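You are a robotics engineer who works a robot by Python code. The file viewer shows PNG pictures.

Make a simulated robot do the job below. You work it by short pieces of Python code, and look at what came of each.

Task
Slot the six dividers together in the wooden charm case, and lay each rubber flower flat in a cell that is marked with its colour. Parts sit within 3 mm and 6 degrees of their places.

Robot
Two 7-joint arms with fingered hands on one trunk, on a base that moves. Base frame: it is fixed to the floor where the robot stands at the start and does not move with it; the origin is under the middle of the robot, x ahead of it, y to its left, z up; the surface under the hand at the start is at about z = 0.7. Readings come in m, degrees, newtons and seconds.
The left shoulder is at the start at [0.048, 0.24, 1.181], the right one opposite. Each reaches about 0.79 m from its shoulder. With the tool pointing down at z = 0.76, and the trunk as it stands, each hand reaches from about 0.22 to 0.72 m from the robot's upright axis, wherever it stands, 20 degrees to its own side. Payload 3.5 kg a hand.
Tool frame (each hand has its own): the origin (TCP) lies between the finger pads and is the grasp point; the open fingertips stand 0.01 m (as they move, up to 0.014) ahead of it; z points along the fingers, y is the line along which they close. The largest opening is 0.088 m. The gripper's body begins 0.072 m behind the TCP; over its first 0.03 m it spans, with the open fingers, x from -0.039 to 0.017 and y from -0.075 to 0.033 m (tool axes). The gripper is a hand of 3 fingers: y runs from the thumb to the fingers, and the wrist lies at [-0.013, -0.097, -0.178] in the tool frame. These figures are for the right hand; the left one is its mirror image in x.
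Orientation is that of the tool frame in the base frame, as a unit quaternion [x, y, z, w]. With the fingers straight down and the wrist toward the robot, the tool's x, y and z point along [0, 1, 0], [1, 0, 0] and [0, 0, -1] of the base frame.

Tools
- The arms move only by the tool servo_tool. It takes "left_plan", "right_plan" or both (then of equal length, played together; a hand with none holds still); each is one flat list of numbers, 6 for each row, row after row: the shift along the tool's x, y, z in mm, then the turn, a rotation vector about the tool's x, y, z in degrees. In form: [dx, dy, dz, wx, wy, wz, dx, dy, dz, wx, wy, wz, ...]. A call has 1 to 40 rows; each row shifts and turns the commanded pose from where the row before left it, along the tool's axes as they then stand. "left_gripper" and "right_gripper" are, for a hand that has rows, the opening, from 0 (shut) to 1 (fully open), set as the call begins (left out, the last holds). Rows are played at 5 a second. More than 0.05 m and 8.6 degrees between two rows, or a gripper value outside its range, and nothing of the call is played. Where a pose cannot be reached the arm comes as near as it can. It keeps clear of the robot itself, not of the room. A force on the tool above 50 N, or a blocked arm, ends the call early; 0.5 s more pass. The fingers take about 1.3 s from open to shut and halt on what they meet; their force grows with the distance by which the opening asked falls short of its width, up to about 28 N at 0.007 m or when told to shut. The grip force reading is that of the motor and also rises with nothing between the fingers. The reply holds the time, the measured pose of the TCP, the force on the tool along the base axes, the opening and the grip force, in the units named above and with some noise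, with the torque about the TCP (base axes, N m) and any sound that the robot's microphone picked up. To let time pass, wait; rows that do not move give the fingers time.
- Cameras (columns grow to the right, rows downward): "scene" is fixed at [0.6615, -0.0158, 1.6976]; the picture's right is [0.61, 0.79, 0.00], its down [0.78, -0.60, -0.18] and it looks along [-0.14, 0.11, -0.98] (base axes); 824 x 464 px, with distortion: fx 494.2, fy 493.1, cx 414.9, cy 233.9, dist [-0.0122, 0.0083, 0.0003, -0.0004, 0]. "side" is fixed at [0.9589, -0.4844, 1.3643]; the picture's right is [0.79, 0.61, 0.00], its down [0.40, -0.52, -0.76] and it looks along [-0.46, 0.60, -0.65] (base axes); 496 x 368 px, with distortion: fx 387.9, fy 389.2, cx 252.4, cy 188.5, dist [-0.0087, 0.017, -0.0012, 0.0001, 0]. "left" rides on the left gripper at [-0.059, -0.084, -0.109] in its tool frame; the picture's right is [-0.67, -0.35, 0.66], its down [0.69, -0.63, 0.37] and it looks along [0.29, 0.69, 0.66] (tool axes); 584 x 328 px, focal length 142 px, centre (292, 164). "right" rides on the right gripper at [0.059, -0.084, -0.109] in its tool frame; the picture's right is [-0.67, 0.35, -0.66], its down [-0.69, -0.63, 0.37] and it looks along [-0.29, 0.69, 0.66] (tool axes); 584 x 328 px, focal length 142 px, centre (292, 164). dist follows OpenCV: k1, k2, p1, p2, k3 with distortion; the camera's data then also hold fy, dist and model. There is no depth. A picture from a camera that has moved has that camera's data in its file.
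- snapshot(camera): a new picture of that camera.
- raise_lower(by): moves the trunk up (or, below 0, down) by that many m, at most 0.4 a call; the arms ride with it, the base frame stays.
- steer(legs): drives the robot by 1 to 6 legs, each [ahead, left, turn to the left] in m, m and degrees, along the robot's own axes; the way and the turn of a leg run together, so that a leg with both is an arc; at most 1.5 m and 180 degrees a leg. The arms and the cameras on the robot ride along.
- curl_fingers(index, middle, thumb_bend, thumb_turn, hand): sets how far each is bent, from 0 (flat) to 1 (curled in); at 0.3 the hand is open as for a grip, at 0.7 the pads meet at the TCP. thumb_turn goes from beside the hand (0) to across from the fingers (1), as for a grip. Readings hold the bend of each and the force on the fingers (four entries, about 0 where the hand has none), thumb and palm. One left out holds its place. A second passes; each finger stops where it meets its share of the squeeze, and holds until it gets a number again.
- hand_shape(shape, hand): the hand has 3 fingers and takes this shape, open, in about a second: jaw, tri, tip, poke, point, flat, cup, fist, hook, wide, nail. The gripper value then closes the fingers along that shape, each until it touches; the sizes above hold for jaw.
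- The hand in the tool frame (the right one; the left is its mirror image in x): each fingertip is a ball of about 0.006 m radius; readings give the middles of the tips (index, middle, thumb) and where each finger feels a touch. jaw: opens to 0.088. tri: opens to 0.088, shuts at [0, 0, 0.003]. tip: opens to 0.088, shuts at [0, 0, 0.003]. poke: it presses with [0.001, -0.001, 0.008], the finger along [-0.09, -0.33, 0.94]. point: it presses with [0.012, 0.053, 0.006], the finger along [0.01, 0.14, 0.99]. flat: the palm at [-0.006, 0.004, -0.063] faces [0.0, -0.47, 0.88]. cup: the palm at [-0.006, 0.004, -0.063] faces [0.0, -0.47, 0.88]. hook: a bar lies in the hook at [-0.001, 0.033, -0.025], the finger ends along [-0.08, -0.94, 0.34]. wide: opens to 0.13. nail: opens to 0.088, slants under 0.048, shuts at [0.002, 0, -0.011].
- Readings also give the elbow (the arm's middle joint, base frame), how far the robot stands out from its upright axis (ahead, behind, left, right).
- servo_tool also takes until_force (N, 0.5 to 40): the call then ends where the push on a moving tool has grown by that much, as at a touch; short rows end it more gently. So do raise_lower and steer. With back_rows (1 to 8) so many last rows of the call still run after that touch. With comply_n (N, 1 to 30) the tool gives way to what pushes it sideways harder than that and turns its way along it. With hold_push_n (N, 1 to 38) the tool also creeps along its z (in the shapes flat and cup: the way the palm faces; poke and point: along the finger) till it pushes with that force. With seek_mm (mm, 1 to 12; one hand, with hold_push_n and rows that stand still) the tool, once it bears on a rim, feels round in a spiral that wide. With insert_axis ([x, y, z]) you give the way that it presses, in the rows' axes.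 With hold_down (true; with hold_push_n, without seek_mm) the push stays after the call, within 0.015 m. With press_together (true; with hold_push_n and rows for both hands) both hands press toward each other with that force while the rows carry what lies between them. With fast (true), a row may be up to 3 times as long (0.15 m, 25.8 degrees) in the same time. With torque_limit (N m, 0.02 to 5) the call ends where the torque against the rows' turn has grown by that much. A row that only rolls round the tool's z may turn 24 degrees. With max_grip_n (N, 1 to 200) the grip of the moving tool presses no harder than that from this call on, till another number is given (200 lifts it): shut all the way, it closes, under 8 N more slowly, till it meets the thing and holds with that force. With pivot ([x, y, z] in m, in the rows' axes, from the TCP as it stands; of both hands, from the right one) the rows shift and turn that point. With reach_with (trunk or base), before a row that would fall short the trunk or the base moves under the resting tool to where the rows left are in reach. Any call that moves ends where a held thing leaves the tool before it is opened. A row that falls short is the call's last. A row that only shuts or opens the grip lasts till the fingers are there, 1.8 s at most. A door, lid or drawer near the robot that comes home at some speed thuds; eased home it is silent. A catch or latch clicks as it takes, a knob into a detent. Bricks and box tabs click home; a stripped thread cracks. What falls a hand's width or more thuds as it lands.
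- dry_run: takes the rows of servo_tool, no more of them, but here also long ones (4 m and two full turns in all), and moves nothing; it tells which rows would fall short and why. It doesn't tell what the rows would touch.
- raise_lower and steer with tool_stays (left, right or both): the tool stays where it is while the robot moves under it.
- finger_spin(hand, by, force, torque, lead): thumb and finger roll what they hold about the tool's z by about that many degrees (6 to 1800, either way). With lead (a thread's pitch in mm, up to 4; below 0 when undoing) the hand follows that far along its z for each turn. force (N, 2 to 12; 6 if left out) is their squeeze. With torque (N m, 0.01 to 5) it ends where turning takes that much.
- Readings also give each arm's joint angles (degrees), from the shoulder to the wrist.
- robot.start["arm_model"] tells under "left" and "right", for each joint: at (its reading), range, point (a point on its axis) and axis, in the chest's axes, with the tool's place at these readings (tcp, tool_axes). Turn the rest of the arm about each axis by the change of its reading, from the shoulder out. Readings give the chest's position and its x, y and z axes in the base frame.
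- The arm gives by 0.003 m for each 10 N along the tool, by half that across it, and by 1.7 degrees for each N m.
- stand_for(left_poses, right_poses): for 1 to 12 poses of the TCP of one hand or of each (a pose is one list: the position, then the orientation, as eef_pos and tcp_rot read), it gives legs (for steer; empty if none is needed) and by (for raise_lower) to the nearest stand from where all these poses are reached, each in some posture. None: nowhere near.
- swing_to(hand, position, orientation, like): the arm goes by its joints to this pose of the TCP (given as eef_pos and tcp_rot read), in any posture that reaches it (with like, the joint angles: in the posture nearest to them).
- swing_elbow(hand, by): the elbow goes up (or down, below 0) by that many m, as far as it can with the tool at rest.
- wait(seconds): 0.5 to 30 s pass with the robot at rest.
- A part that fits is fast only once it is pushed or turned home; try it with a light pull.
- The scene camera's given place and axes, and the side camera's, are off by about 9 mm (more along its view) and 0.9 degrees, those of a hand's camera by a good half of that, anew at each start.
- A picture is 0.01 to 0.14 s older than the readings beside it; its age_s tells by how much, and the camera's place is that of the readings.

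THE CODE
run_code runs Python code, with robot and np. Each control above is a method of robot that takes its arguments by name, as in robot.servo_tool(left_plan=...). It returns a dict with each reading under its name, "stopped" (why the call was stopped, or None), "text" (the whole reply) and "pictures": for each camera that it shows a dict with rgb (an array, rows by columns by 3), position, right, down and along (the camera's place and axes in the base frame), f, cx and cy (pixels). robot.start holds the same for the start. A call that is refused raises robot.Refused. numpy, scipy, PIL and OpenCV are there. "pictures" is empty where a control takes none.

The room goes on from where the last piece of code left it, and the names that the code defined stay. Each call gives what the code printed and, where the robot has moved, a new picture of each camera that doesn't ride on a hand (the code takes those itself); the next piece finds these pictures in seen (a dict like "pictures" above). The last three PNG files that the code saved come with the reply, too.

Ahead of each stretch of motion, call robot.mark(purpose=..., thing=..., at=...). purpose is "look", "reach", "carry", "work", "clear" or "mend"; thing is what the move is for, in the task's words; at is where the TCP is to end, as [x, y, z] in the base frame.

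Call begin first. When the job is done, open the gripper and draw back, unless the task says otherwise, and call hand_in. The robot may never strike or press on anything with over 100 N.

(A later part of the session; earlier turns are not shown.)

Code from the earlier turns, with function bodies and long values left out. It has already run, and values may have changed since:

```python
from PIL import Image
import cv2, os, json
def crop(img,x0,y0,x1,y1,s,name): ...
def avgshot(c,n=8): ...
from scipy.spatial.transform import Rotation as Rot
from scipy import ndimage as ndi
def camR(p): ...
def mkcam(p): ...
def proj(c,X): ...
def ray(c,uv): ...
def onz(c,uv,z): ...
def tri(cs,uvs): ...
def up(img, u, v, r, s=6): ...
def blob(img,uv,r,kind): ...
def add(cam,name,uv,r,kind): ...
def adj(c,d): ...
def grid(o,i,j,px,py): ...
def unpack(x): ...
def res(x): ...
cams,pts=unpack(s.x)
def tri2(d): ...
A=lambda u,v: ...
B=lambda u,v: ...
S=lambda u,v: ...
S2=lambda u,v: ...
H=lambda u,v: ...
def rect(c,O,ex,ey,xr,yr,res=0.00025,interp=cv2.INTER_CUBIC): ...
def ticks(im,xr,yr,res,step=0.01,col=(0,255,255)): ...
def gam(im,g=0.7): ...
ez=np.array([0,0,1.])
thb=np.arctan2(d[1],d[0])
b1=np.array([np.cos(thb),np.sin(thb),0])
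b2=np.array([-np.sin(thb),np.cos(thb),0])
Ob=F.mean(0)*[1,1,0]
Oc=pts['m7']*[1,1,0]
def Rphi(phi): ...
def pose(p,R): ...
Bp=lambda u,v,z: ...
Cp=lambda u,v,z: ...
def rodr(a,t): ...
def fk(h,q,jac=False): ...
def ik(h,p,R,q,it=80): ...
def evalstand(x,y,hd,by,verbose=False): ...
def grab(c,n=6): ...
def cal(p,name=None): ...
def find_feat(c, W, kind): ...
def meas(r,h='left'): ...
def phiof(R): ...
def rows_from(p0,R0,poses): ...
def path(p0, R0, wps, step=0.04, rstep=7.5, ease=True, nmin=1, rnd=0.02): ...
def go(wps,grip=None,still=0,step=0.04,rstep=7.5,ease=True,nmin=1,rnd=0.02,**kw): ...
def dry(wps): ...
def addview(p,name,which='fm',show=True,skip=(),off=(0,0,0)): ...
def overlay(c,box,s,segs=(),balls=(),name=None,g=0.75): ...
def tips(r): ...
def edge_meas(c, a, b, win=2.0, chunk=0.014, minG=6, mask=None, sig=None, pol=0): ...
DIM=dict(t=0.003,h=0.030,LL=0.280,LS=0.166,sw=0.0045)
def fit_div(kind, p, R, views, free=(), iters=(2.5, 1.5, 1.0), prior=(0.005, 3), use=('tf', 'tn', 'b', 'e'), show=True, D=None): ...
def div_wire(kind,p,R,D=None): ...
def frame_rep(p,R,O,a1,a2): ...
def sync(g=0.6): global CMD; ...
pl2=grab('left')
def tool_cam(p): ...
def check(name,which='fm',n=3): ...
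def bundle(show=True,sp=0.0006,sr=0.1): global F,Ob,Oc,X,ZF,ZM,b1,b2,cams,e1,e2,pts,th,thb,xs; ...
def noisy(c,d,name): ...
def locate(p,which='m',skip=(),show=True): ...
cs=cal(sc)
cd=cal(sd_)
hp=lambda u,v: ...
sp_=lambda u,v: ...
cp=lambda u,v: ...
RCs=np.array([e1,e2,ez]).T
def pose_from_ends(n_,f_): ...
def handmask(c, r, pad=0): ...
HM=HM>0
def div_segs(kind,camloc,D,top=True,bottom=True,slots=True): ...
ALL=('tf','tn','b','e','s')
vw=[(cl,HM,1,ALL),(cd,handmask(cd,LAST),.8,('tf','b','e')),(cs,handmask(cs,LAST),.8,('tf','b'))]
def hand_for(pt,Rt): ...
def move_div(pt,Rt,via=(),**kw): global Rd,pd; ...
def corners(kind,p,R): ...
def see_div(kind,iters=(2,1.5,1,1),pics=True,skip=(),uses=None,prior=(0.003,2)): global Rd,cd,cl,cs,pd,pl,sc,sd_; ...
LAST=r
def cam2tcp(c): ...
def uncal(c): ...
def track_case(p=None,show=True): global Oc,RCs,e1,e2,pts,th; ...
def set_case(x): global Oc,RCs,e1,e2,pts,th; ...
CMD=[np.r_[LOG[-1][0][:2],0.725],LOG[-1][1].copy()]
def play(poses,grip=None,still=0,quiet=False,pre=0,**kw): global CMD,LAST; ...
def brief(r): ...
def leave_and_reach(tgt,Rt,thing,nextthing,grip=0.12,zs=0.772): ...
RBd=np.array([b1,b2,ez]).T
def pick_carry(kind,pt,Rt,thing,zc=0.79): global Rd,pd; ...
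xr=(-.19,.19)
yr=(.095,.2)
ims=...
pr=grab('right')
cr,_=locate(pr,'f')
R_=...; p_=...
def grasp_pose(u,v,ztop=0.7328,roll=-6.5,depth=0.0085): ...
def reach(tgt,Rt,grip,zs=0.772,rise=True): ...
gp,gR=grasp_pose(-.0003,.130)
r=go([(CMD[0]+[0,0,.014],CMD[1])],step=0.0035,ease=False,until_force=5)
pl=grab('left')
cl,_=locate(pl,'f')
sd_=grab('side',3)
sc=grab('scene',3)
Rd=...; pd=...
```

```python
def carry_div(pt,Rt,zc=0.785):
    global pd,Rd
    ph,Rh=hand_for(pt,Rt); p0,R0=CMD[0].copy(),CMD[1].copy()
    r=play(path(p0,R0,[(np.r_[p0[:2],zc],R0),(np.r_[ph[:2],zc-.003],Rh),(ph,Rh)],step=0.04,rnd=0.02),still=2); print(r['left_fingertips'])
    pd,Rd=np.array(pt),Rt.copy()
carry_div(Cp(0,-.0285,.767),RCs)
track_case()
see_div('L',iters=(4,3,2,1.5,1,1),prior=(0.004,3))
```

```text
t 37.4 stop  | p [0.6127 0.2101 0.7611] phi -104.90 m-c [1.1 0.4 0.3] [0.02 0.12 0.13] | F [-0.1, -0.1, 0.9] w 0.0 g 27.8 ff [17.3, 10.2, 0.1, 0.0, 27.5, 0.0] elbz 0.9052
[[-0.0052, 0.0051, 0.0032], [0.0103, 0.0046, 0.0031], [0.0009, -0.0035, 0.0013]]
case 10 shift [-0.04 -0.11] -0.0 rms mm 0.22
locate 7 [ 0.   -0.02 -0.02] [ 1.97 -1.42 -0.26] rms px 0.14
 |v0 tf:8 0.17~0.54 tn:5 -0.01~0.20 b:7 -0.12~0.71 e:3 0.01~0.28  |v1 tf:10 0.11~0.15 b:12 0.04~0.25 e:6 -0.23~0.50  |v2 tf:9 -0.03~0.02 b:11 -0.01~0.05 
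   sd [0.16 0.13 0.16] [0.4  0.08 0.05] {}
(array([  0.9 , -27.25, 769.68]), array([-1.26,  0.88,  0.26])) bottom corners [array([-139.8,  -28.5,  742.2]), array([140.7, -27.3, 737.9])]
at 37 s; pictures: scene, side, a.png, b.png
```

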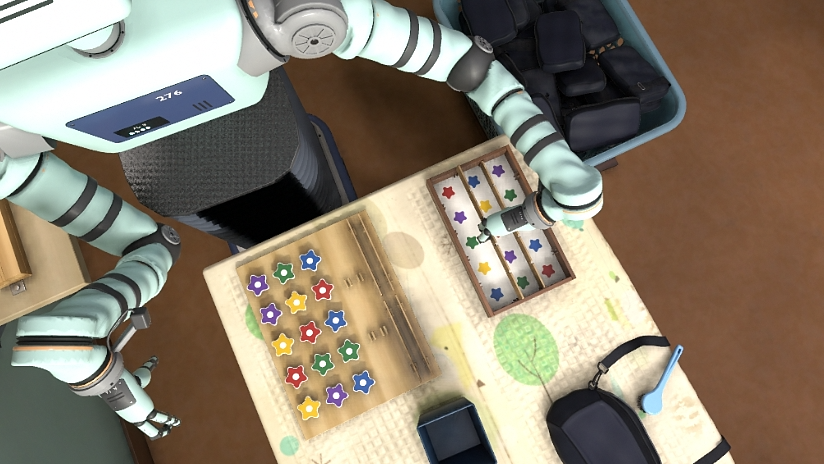

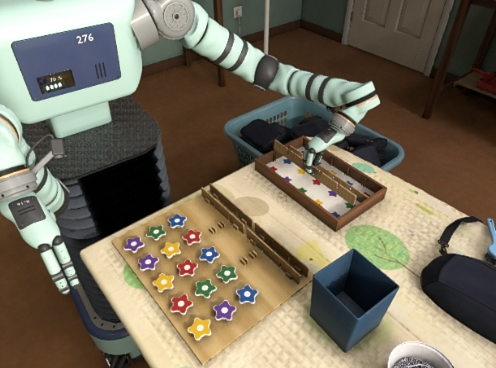

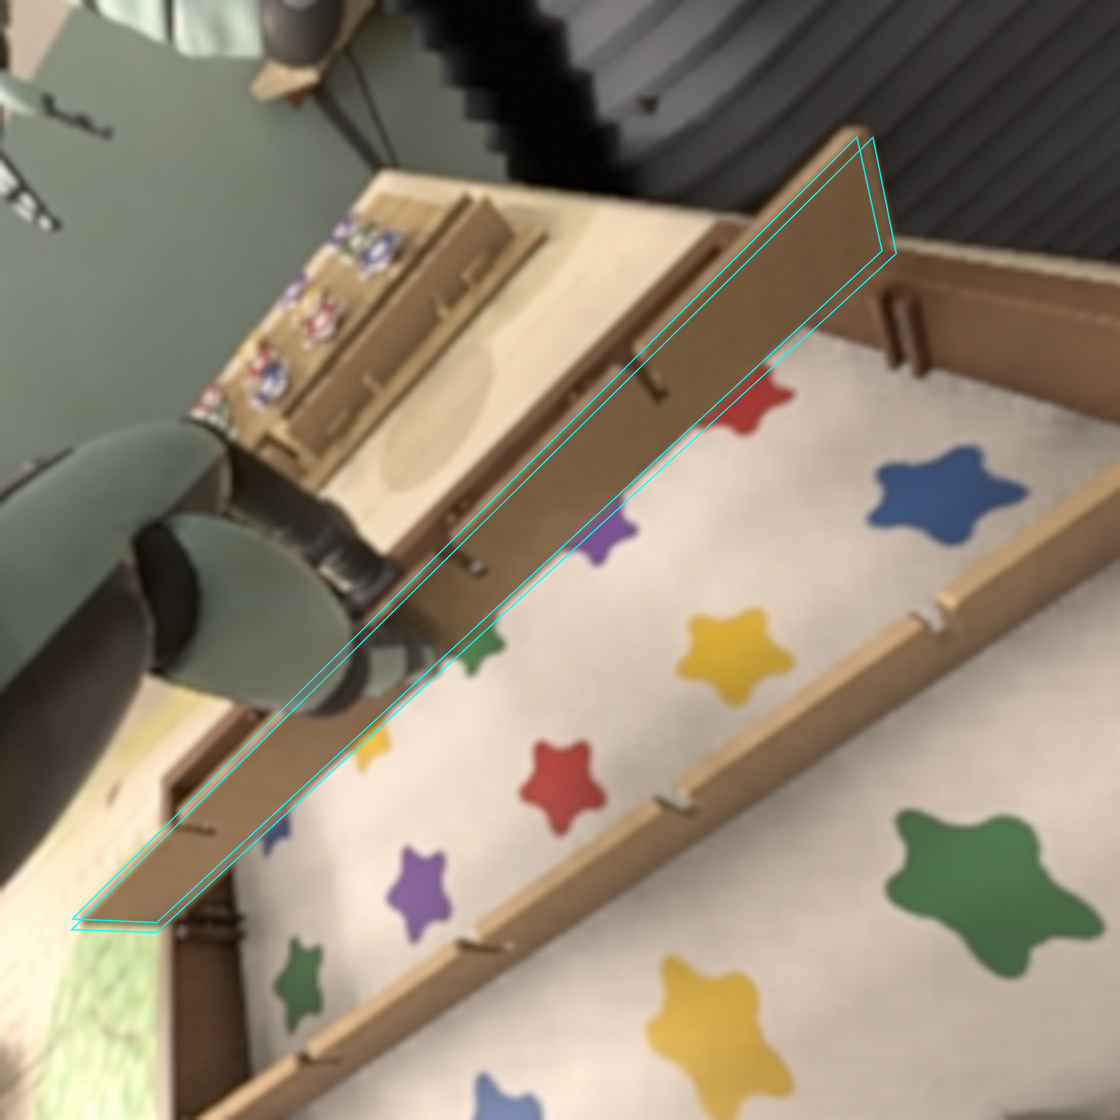

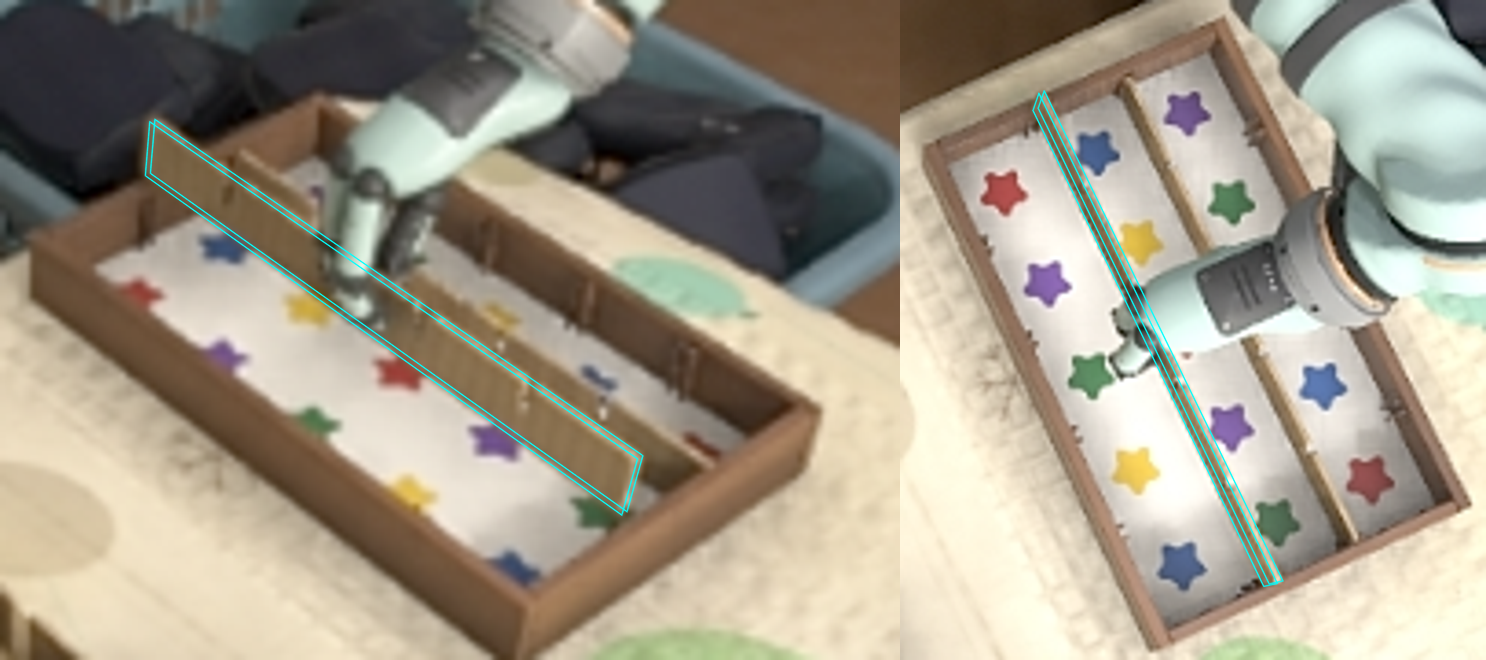

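```python
def edge_score(kind,p,R,views):
    tot=0
    for v in views:
        c,mask,wt,us=v
        if 'gx' not in c:
            im=ndi.gaussian_filter(c['rgb'].astype(np.float32),(0.5,0.5,0)); c['gx']=np.gradient(im,axis=1); c['gy']=np.gradient(im,axis=0)
        cl_=R.T@(c['t']-p); h,w=c['rgb'].shape[:2]; Ws=[];Ds=[]
        for nm,a,b in div_segs(kind,cl_,DIM):
            if nm not in us: continue
            n=max(2,int(np.linalg.norm(b-a)/0.004)); W=np.linspace(a,b,n); Ws.append(W); Ds.append(W+(b-a)*1e-2)
        W=np.vstack(Ws)@R.T+p; Dd=np.vstack(Ds)@R.T+p; uv=proj(c,W); d=proj(c,Dd)-uv; d/=np.linalg.norm(d,axis=1,keepdims=True)
        ok=(uv[:,0]>1)&(uv[:,1]>1)&(uv[:,0]<w-2)&(uv[:,1]<h-2); uv=uv[ok]; d=d[ok]
        if mask is not None: k=~mask[uv[:,1].astype(int),uv[:,0].astype(int)]; uv=uv[k]; d=d[k]
        if len(uv)==0: continue
        U=uv.astype(np.float32)[None]
        gx=cv2.remap(c['gx'],U[...,0],U[...,1],cv2.INTER_LINEAR)[0]; gy=cv2.remap(c['gy'],U[...,0],U[...,1],cv2.INTER_LINEAR)[0]
        g=np.linalg.norm(-gx*d[:,1:2]+gy*d[:,:1],axis=1); tot+=wt*np.mean(np.sqrt(g))
    return tot
def fit_multi(kind,p,R,vw,spread=1.0,n=400,top=4):
    rng=np.random.default_rng(0); best=[(edge_score(kind,p,R,vw),p,R)]
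    for s_ in (1,.5,.25):
        cands=list(best)
        for i in range(n):
            _,p0,R0=best[i%len(best)]
            pp=p0+R0@rng.normal(0,1,3)*0.0012*s_*spread; RR=R0@Rot.from_rotvec(np.radians(rng.normal(0,1,3)*[2,.8,.8])*s_*spread).as_matrix()
            cands.append((edge_score(kind,pp,RR,vw),pp,RR))
        cands.sort(key=lambda x:-x[0]); best=cands[:10]
    out=[]
    for _,pp,RR in best[:top]:
        pp,RR,_=fit_div(kind,pp,RR,vw,iters=(1.5,1,1),show=False); out.append((edge_score(kind,pp,RR,vw),pp,RR))
    out.sort(key=lambda x:-x[0]); print('scores',[round(o[0],2) for o in out])
    return fit_div(kind,out[0][1],out[0][2],vw,iters=(1,))
def see_div(kind,pics=True,skip=(),uses=None,multi=1.0,new=True):
    global pd,Rd,cl,cs,cd,pl,sc,sd_,vw
    if new: pl=grab('left'); sc=grab('scene',3); sd_=grab('side',3)
    track_case(sc)
    cl,dl=locate(pl,skip=skip); cs=cal(sc); cd=cal(sd_)
    u=uses or [ALL,('tf','b','e'),('tf','b')]
    vw=[(cl,HM,1,u[0]),(cd,handmask(cd,LAST),.8,u[1]),(cs,handmask(cs,LAST),.8,u[2])]
    if multi: pd,Rd,_=fit_multi(kind,pd,Rd,vw,multi)
    else: pd,Rd,_=fit_div(kind,pd,Rd,vw,iters=(1.5,1,1),prior=(0.003,2))
    Fm=RCs if kind=='L' else RCs@Rot.from_euler('z',90,degrees=True).as_matrix()
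    print('top centre',np.round(RCs.T@(pd-Oc)*1e3,2),'roll,pitch,yaw',np.round(Rot.from_matrix(Fm.T@Rd).as_euler('xyz',degrees=True),2),'bottom corners',corners(kind,pd,Rd))
    if pics:
        w=div_wire(kind,pd,Rd)
        a=overlay(cl,(205,50,445,270),4,w)
        b=np.vstack([overlay(cd,(250,120,400,230),4,w),overlay(cs,(420,170,570,280),4,w) if kind=='S' else overlay(cs,(400,140,645,320),600/245,w)[:440]])
        Image.fromarray(np.hstack([a,b])).save('a.png')
see_div('L',new=False)
```

```text
case 10 shift [ 0.01 -0.  ] 0.001 rms mm 0.22
locate 7 [ 0.   -0.02 -0.02] [ 1.96 -1.42 -0.26] rms px 0.14
scores [np.float64(18.12), np.float64(18.12), np.float64(18.12), np.float64(18.12)]
 |v0 tf:8 -0.21~0.12 tn:11 0.14~0.17 b:12 0.06~0.26 e:6 0.57~0.63  |v1 tf:11 -0.00~0.09 b:12 -0.20~0.11 e:6 0.09~0.38  |v2 tf:9 0.01~0.04 b:11 0.06~0.04 
   sd [0.13 0.11 0.12] [0.28 0.08 0.05] {}
top centre [  0.47 -27.58 770.91] roll,pitch,yaw [-1.39  1.54  0.4 ] bottom corners [array([-140.5,  -29.3,  745.1]), array([139.9, -27.3, 737.6])]
at 37 s; pictures: a.png
```

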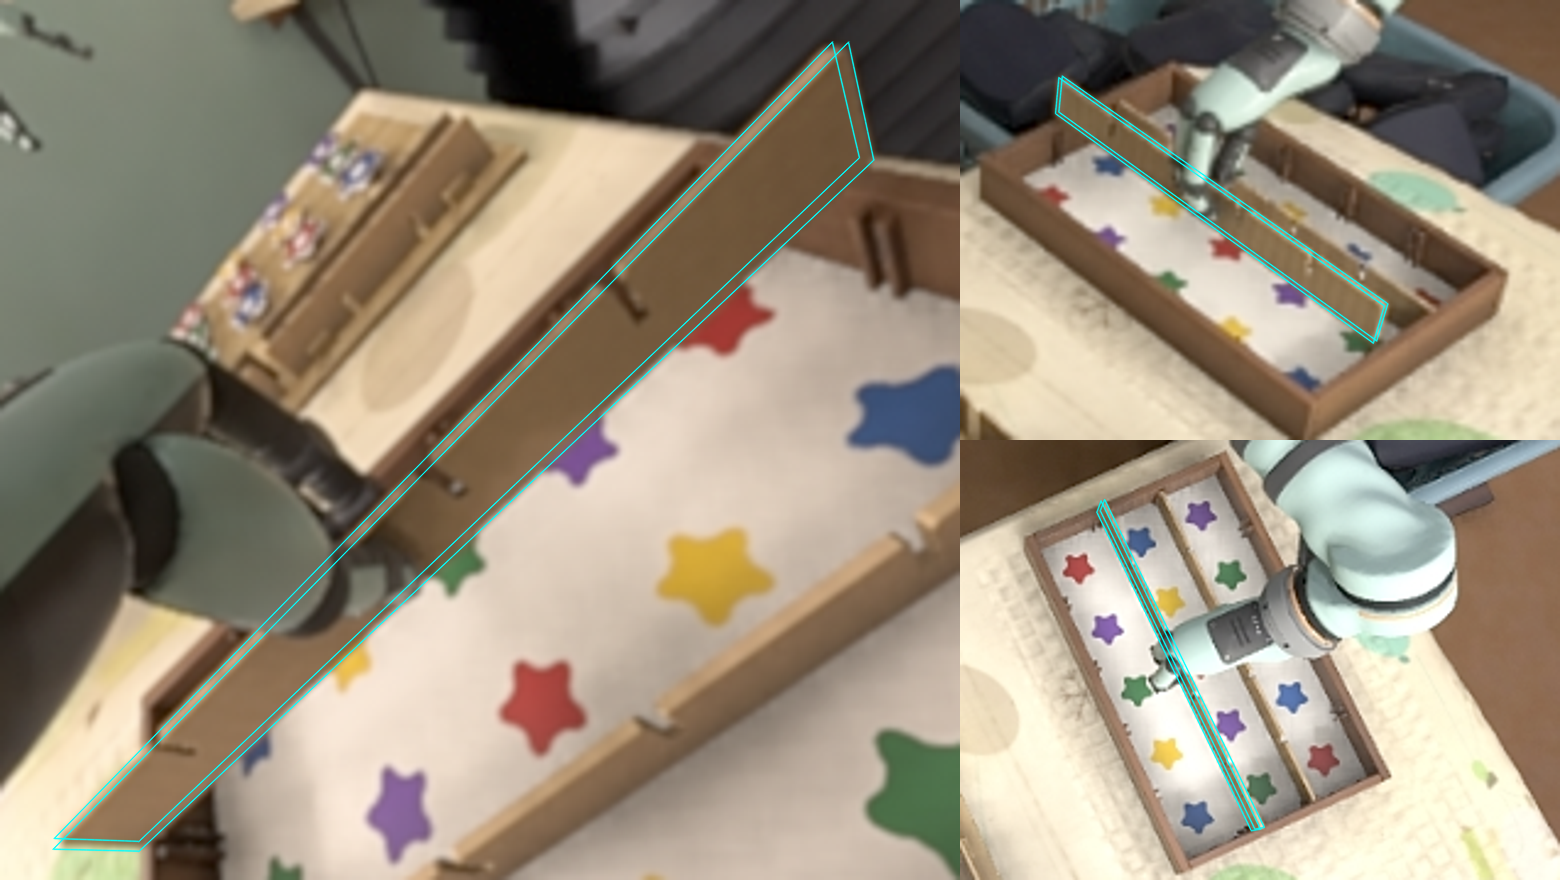

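```python
move_div(Cp(0,-.0285,.7638),RCs,nmin=3,still=2); print(LAST['left_fingertips'])
see_div('L',multi=0.7)
```

```text
t 38.5 stop  | p [0.6108 0.2096 0.7542] phi -105.43 m-c [-0.5  0.5  0.5] [0.28 0.12 0.19] | F [-0.2, 0.0, -1.0] w 0.0 g 27.7 ff [16.9, 10.1, 0.1, 0.1, 27.0, 0.0] elbz 0.9019
[[-0.0052, 0.0051, 0.0032], [0.0103, 0.0046, 0.0031], [0.0009, -0.0035, 0.0013]]
case 11 shift [0.01 0.07] -0.001 rms mm 0.18
locate 7 [0.04 0.05 0.02] [ 1.04 -0.06 -1.44] rms px 0.16
scores [np.float64(17.76), np.float64(17.76), np.float64(17.76), np.float64(17.76)]
 |v0 tf:8 -0.27~0.05 tn:11 0.11~0.07 b:12 -0.01~0.21 e:4 0.44~0.64  |v1 tf:10 0.05~0.03 b:11 -0.11~0.05 e:6 0.09~0.34  |v2 tf:10 0.00~0.13 b:11 0.15~0.04 
   sd [0.11 0.11 0.11] [0.27 0.07 0.05] {}
top centre [ -0.06 -28.43 762.8 ] roll,pitch,yaw [-0.17  0.12 -0.11] bottom corners [array([-140.4,  -28.2,  733.5]), array([140.1, -28.8, 732.9])]
at 39 s; pictures: scene, side, a.png
```

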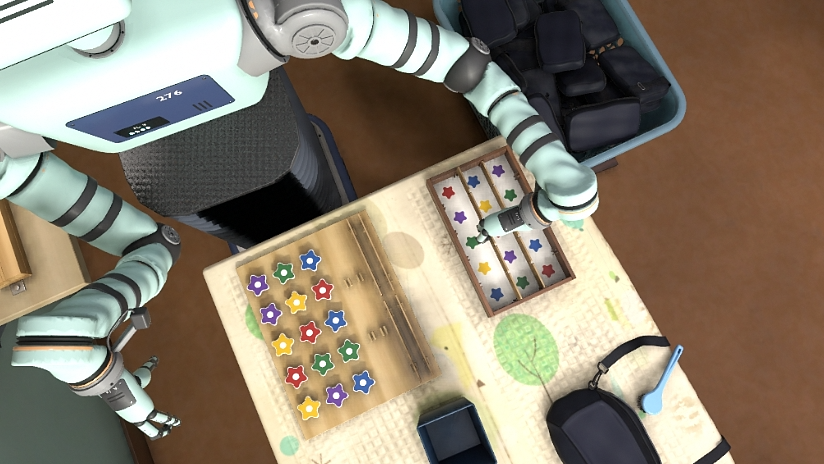

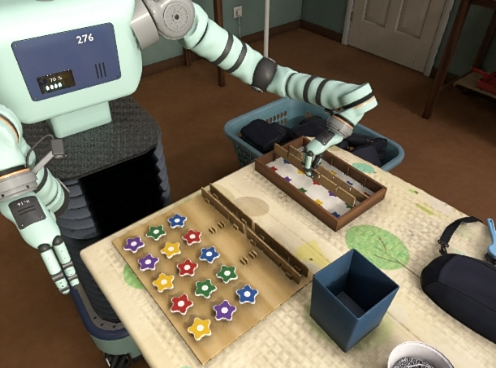

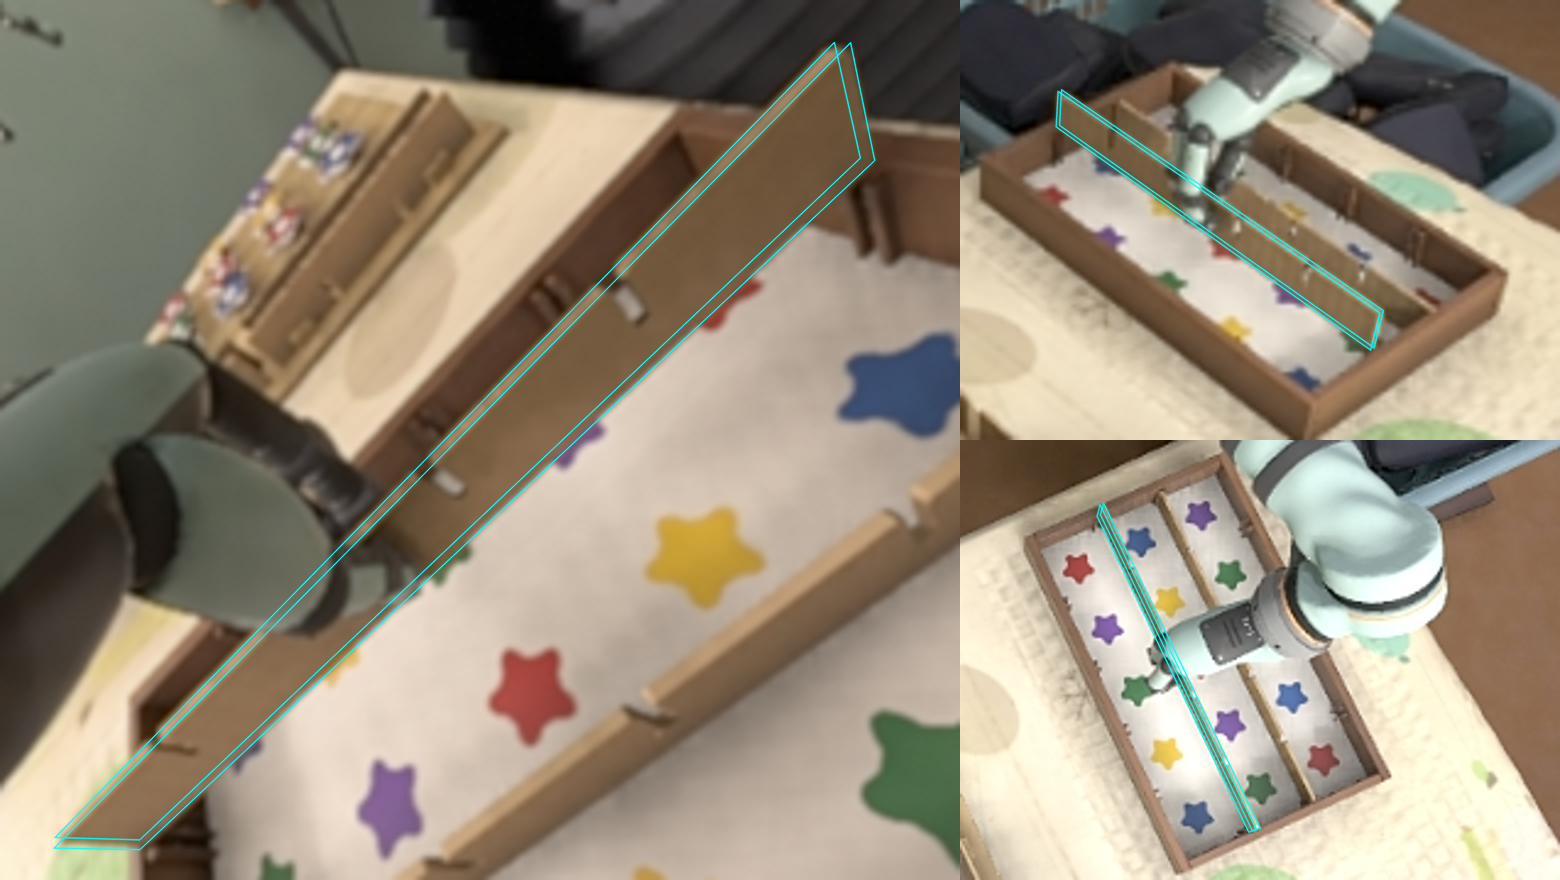

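```python
def seat(kind,pt,Rt,thing,first=0.009,f=8):
    global pd,Rd
    robot.mark(purpose='work',thing=thing,at=[CMD[0][0],CMD[0][1],CMD[0][2]-0.031])
    r=move_div(np.r_[pt[:2],pd[2]-first],Rt,nmin=4,until_force=4)
    if r['stopped']: see_div(kind,multi=.6); return False
    zexp=pd[2]; see_div(kind,multi=.5)
    pit=Rot.from_matrix(Rt.T@Rd).as_euler('xyz',degrees=True)
    if abs(pit[1])>0.7 or abs(pd[2]-zexp)>0.002: print('not level'); return False
    dz=pd[2]-0.7316+0.004
    r=go([(CMD[0]+[0,0,-dz],CMD[1])],step=0.004,ease=False,until_force=f)
    pd=np.r_[pt[:2],0.7316]; Rd=Rt.copy()
    return True
if seat('L',Cp(0.0003,-.0285,.7316),RCs,'second long divider'): see_div('L',multi=.4)
```

```text
t 39.8 stop  | p [0.613  0.2091 0.7445] phi -105.43 m-c [ 1.4  0.1 -0.2] [0.03 0.29 0.08] | F [0.7, -0.7, 0.3] w 0.0 g 28.3 ff [17.1, 10.0, 0.1, 0.0, 27.2, 0.0] elbz 0.8966
case 12 shift [0.04 0.05] 0.006 rms mm 0.15
locate 6 [-0.01 -0.03  0.01] [ 0.37 -0.56  0.55] rms px 0.16
scores [np.float64(18.27), np.float64(18.27), np.float64(18.27), np.float64(18.27)]
 |v0 tf:10 -0.33~0.14 tn:11 0.13~0.07 b:13 -0.03~0.17 e:5 0.02~0.14  |v1 tf:8 0.06~0.84 b:13 -0.10~0.21 e:6 -0.00~0.50  |v2 tf:10 0.03~0.07 b:11 0.12~0.07 
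   sd [0.1  0.11 0.12] [0.27 0.07 0.05] {}
top centre [  0.64 -28.66 753.18] roll,pitch,yaw [-0.13  0.47 -0.13] bottom corners [array([-139.8,  -28.4,  724.7]), array([140.6, -29. , 722.4])]
t 42.1 stop stopped in row 7 (left hand): the force on the tool changed by as much as was asked; the c | p [0.6125 0.2102 0.7235] phi -105.56 m-c [ 0.9  1.2 -0. ] [ 0.02  0.28 -0.05] | F [0.6, 0.0, 2.1] w 0.0 g 27.6 ff [17.3, 10.3, 0.0, 0.1, 27.7, 0.0] elbz 0.8833
case 12 shift [0.02 0.11] -0.005 rms mm 0.15
locate 6 [0.   0.01 0.05] [ 1.11 -0.14 -0.19] rms px 0.16
scores [np.float64(16.71), np.float64(16.71), np.float64(16.7), np.float64(16.7)]
 |v0 tf:10 -0.16~0.48 tn:11 0.05~0.15 b:13 -0.04~0.03 e:2 0.59~0.06  |v1 tf:10 0.12~0.92 b:13 0.02~0.08 e:4 0.31~0.17  |v2 tf:8 -0.07~0.09 b:11 0.11~0.07 
   sd [0.09 0.12 0.11] [0.24 0.07 0.05] {}
top centre [  0.41 -28.5  731.71] roll,pitch,yaw [-0.89  0.01 -0.11] bottom corners [array([-139.8,  -28.7,  702.1]), array([140.7, -29.2, 702.1])]
at 42 s; pictures: scene, side, a.png
```

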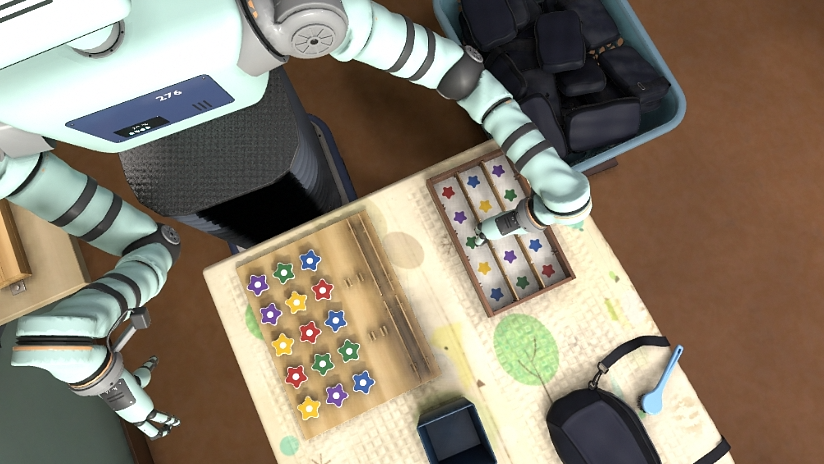

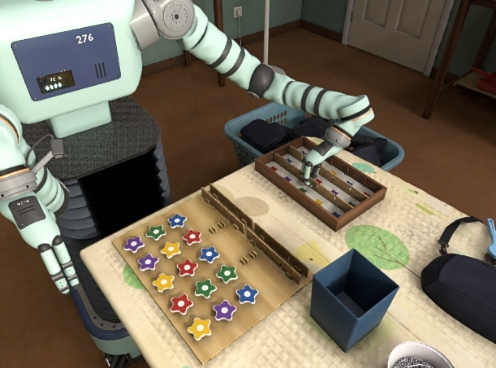

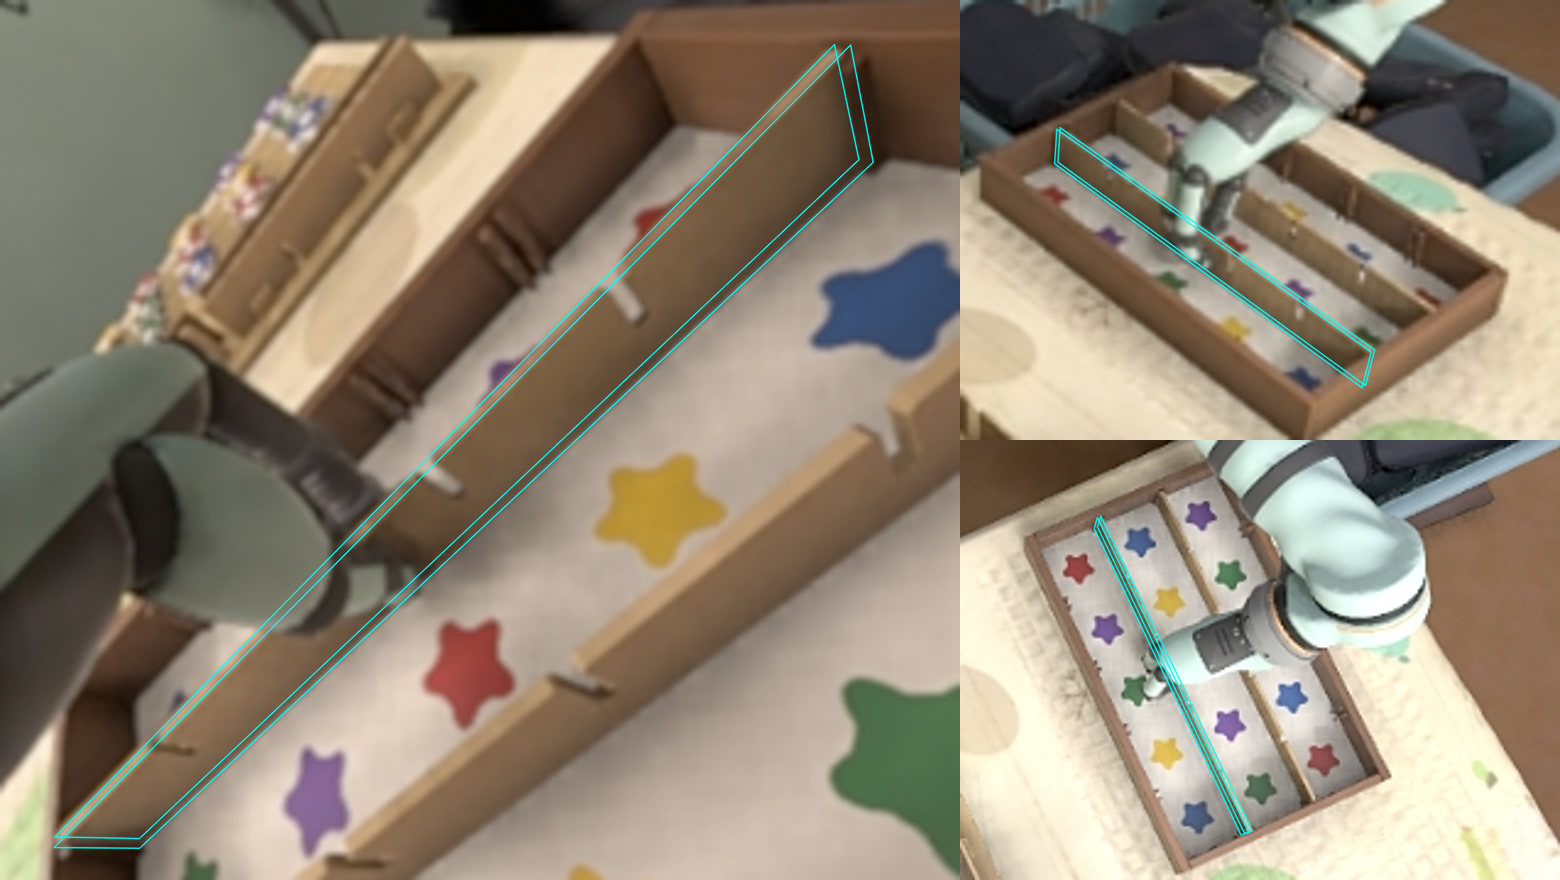

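```python
c2,_=locate(pl2,'f'); pr=grab('right'); cr,_=locate(pr,'f')
SP={}
for nm,u,v in [('S1',-.088,.155),('S2',.088,.155),('S3',-.088,.18),('S4',.088,.18)]:
    front=v<.17
    vw=[(c2,HM,1,('tf','tn','e') if front else ('tf','tn')),(cr,None,1,('tf','tn','e')),(cal(sd_),None,.7,('tn','b','e') if front else ('tf','e')),(cal(sc),None,.5,('tf','tn')),(cl,HM,.7,('tf','e') if front else ('b','e'))]
    p_,R_,D_=fit_div('S',Bp(u,v,.7328),RBd,vw,iters=(2,1.5,1),free=('LS',)); print(nm,frame_rep(p_,R_,Ob,b1,b2)); SP[nm]=(p_,R_)
w=sum([div_wire('S',*SP[k]) for k in SP],[])
overlay(cal(sd_),(190,175,320,295),9,w,name='a.png')
overlay(c2,(200,60,584,328),3.5,w,name='b.png')
```

```text
locate 6 [-0.05  0.02 -0.03] [-0.4  -0.04  0.97] rms px 0.02
locate 11 [0.   0.01 0.08] [-0.02  0.28 -0.42] rms px 0.04
 |v0 tf:8 -0.30~0.05 tn:8 0.06~0.04 e:3 -0.00~0.25  |v1  |v2 tn:9 0.07~0.02 b:7 0.03~0.02 e:5 0.06~0.20  |v3 tf:9 0.15~0.03 tn:9 0.02~0.03  |v4 tf:9 0.12~0.12 e:1 0.41~0.00 
   sd [0.52 0.06 0.21] [0.64 0.23 0.08] {'LS': np.float64(167.83)}
S1 (array([-89.33, 155.06, 732.2 ]), array([ 0.81, -0.17, -0.04]))
 |v0 tf:8 -0.31~0.15 tn:9 0.11~0.07 e:6 0.08~0.15  |v1 tf:6 -0.08~0.12 tn:5 0.10~0.04 e:3 0.06~0.08  |v2 tn:9 -0.12~0.02 b:9 0.12~0.09 e:5 -0.11~0.06  |v3 tf:9 0.12~0.04 tn:9 -0.09~0.04  |v4 e:3 -0.21~0.02 
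   sd [0.24 0.06 0.12] [0.42 0.21 0.07] {'LS': np.float64(165.93)}
S2 (array([ 88.78, 155.01, 733.17]), array([-0.63, -0.03, -0.12]))
 |v0 tf:6 0.05~0.06 tn:6 -0.03~0.05  |v1  |v2 tf:9 -0.84~0.06 e:6 0.04~0.44  |v3 tf:9 -0.17~0.04 tn:9 -0.07~0.05  |v4 b:9 -0.09~0.08 e:6 -0.02~0.33 
   sd [0.46 0.05 0.65] [2.46 0.38 0.05] {'LS': np.float64(164.72)}
S3 (array([-88.18, 180.35, 731.75]), array([-7.06,  0.12, -0.11]))
 |v0 tf:3 0.09~0.14 tn:4 -0.07~0.15  |v1 tf:4 0.10~0.05 tn:6 -0.06~0.10 e:3 0.11~0.22  |v2 tf:5 -0.78~0.29 e:6 -0.08~0.19  |v3 tf:9 -0.02~0.12 tn:9 0.14~0.19  |v4 e:3 0.04~0.05 
   sd [0.28 0.13 0.21] [1.78 0.23 0.13] {'LS': np.float64(165.34)}
S4 (array([ 87.8 , 179.85, 733.17]), array([-2.85, -0.13, -0.33]))
at 42 s; pictures: a.png, b.png
```

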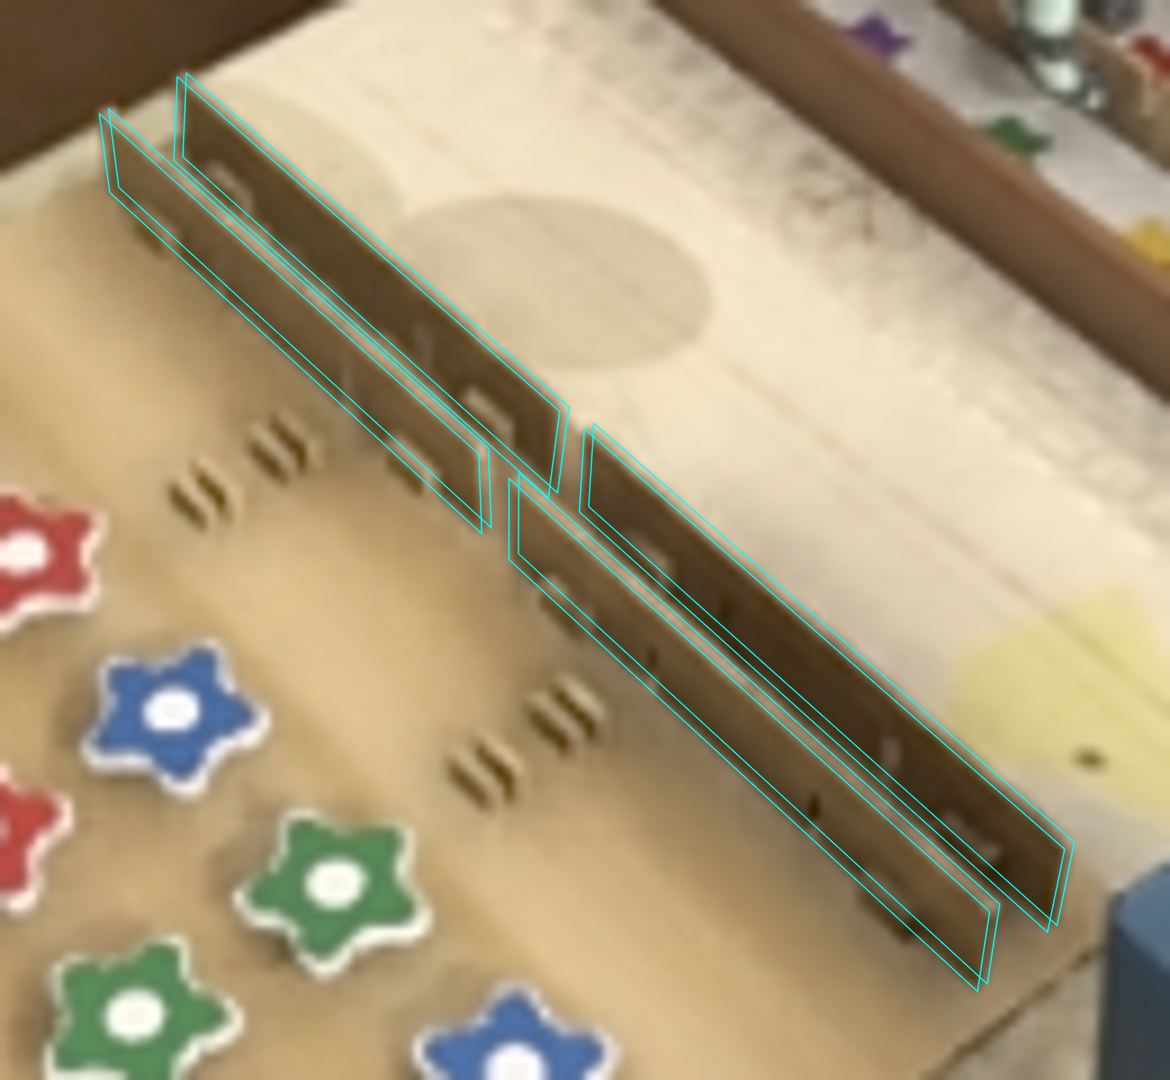

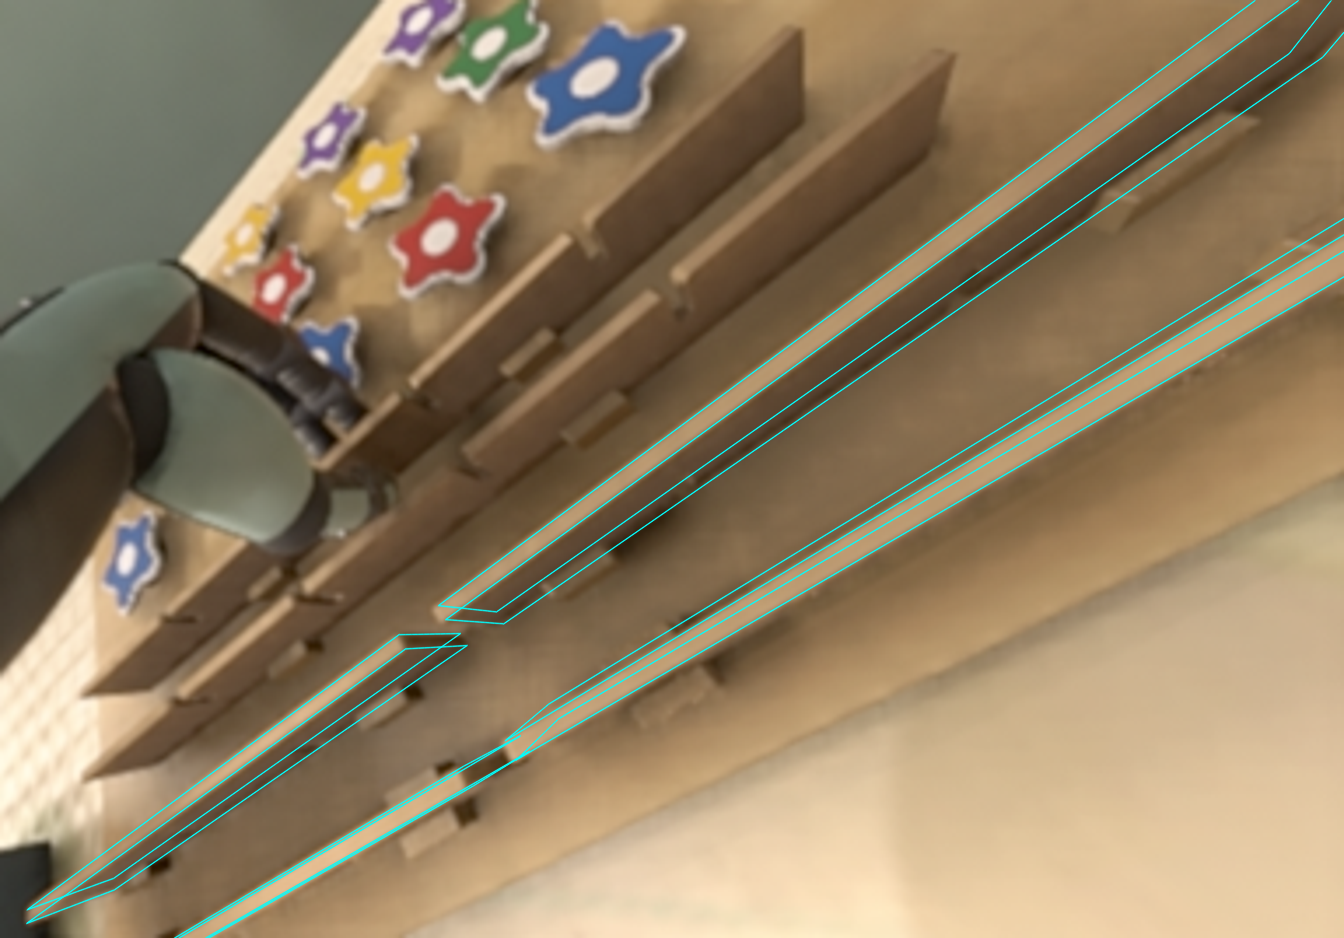

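```python
def let_go(thing,grip=0.095):
    p0=CMD[0].copy(); R0=CMD[1].copy()
    robot.mark(purpose='clear',thing=thing,at=[p0[0],p0[1],0.748])
    play(path(p0,R0,[(np.r_[p0[:2],0.748],R0)],step=0.012,ease=False),grip=grip,pre=1,quiet=True)
def get_short(u,v,thing,dest):
    global pd,Rd,gp
    gp,gR=grasp_pose(u,v-0.0007,roll=-7)
    robot.mark(purpose='reach',thing=thing,at=list(gp))
    r=reach(gp,gR,None); print(r['left_fingertips'])
    if max(r['left_finger forces'])>1.5 or r['stopped']: print('touching'); return False
    r=play([],grip=0,still=2); print(r['left_fingertips'],r.get('left_mean force'))
    robot.mark(purpose='carry',thing=thing,at=list(dest))
    r=go([(CMD[0]+[0,0,.014],CMD[1])],step=0.0035,ease=False,until_force=5); print(r['left_fingertips'])
    pd,Rd=Bp(u,v,.7328+CMD[0][2]-gp[2]),RBd.copy()
    return not r['stopped'] and r['left_finger forces'][4]>5
DIM['LS']=0.1662
let_go('second long divider')
ok=get_short(.0882,.155,'first short divider',Cp(.0855,0,.7255)); print(ok)
pl=grab('left'); cl,_=locate(pl,'f'); sd_=grab('side',3); cd=cal(sd_)
p_,R_,_=fit_multi('S',pd,Rd,[(cl,HM,1,ALL),(cd,handmask(cd,LAST),.7,('tn','b','e'))]); print(frame_rep(p_,R_,Ob,b1,b2))
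overlay(cl,(200,30,480,310),4,div_wire('S',p_,R_),name='a.png')
```

```text
t 47.2 stop  | p [ 0.6733 -0.0485  0.7235] phi -102.32 m-c [-0.9 -0.6 -3.3] [ 0.07 -0.07 -0.13] | F [0.1, -1.6, 1.6] w 0.007 g 0.1 ff [0.0, 0.0, 0.0, 0.0, 1.9, 0.0] elbz 0.8675
[[-0.0046, 0.0106, 0.0033], [0.0092, 0.0103, 0.003], [-0.0004, -0.0098, 0.0032]]
touching
False
scores [np.float64(4.41), np.float64(4.4), np.float64(4.39), np.float64(4.28)]
 |v0  |v1 b:1 -0.01~0.00 e:5 0.04~0.13 
   sd [2.26 3.41 3.89] [3.01 2.65 0.63] {}
(array([-23.26, 388.26, 731.33]), array([-1.49, -0.57,  1.07]))
at 47 s; pictures: scene, side, a.png
```

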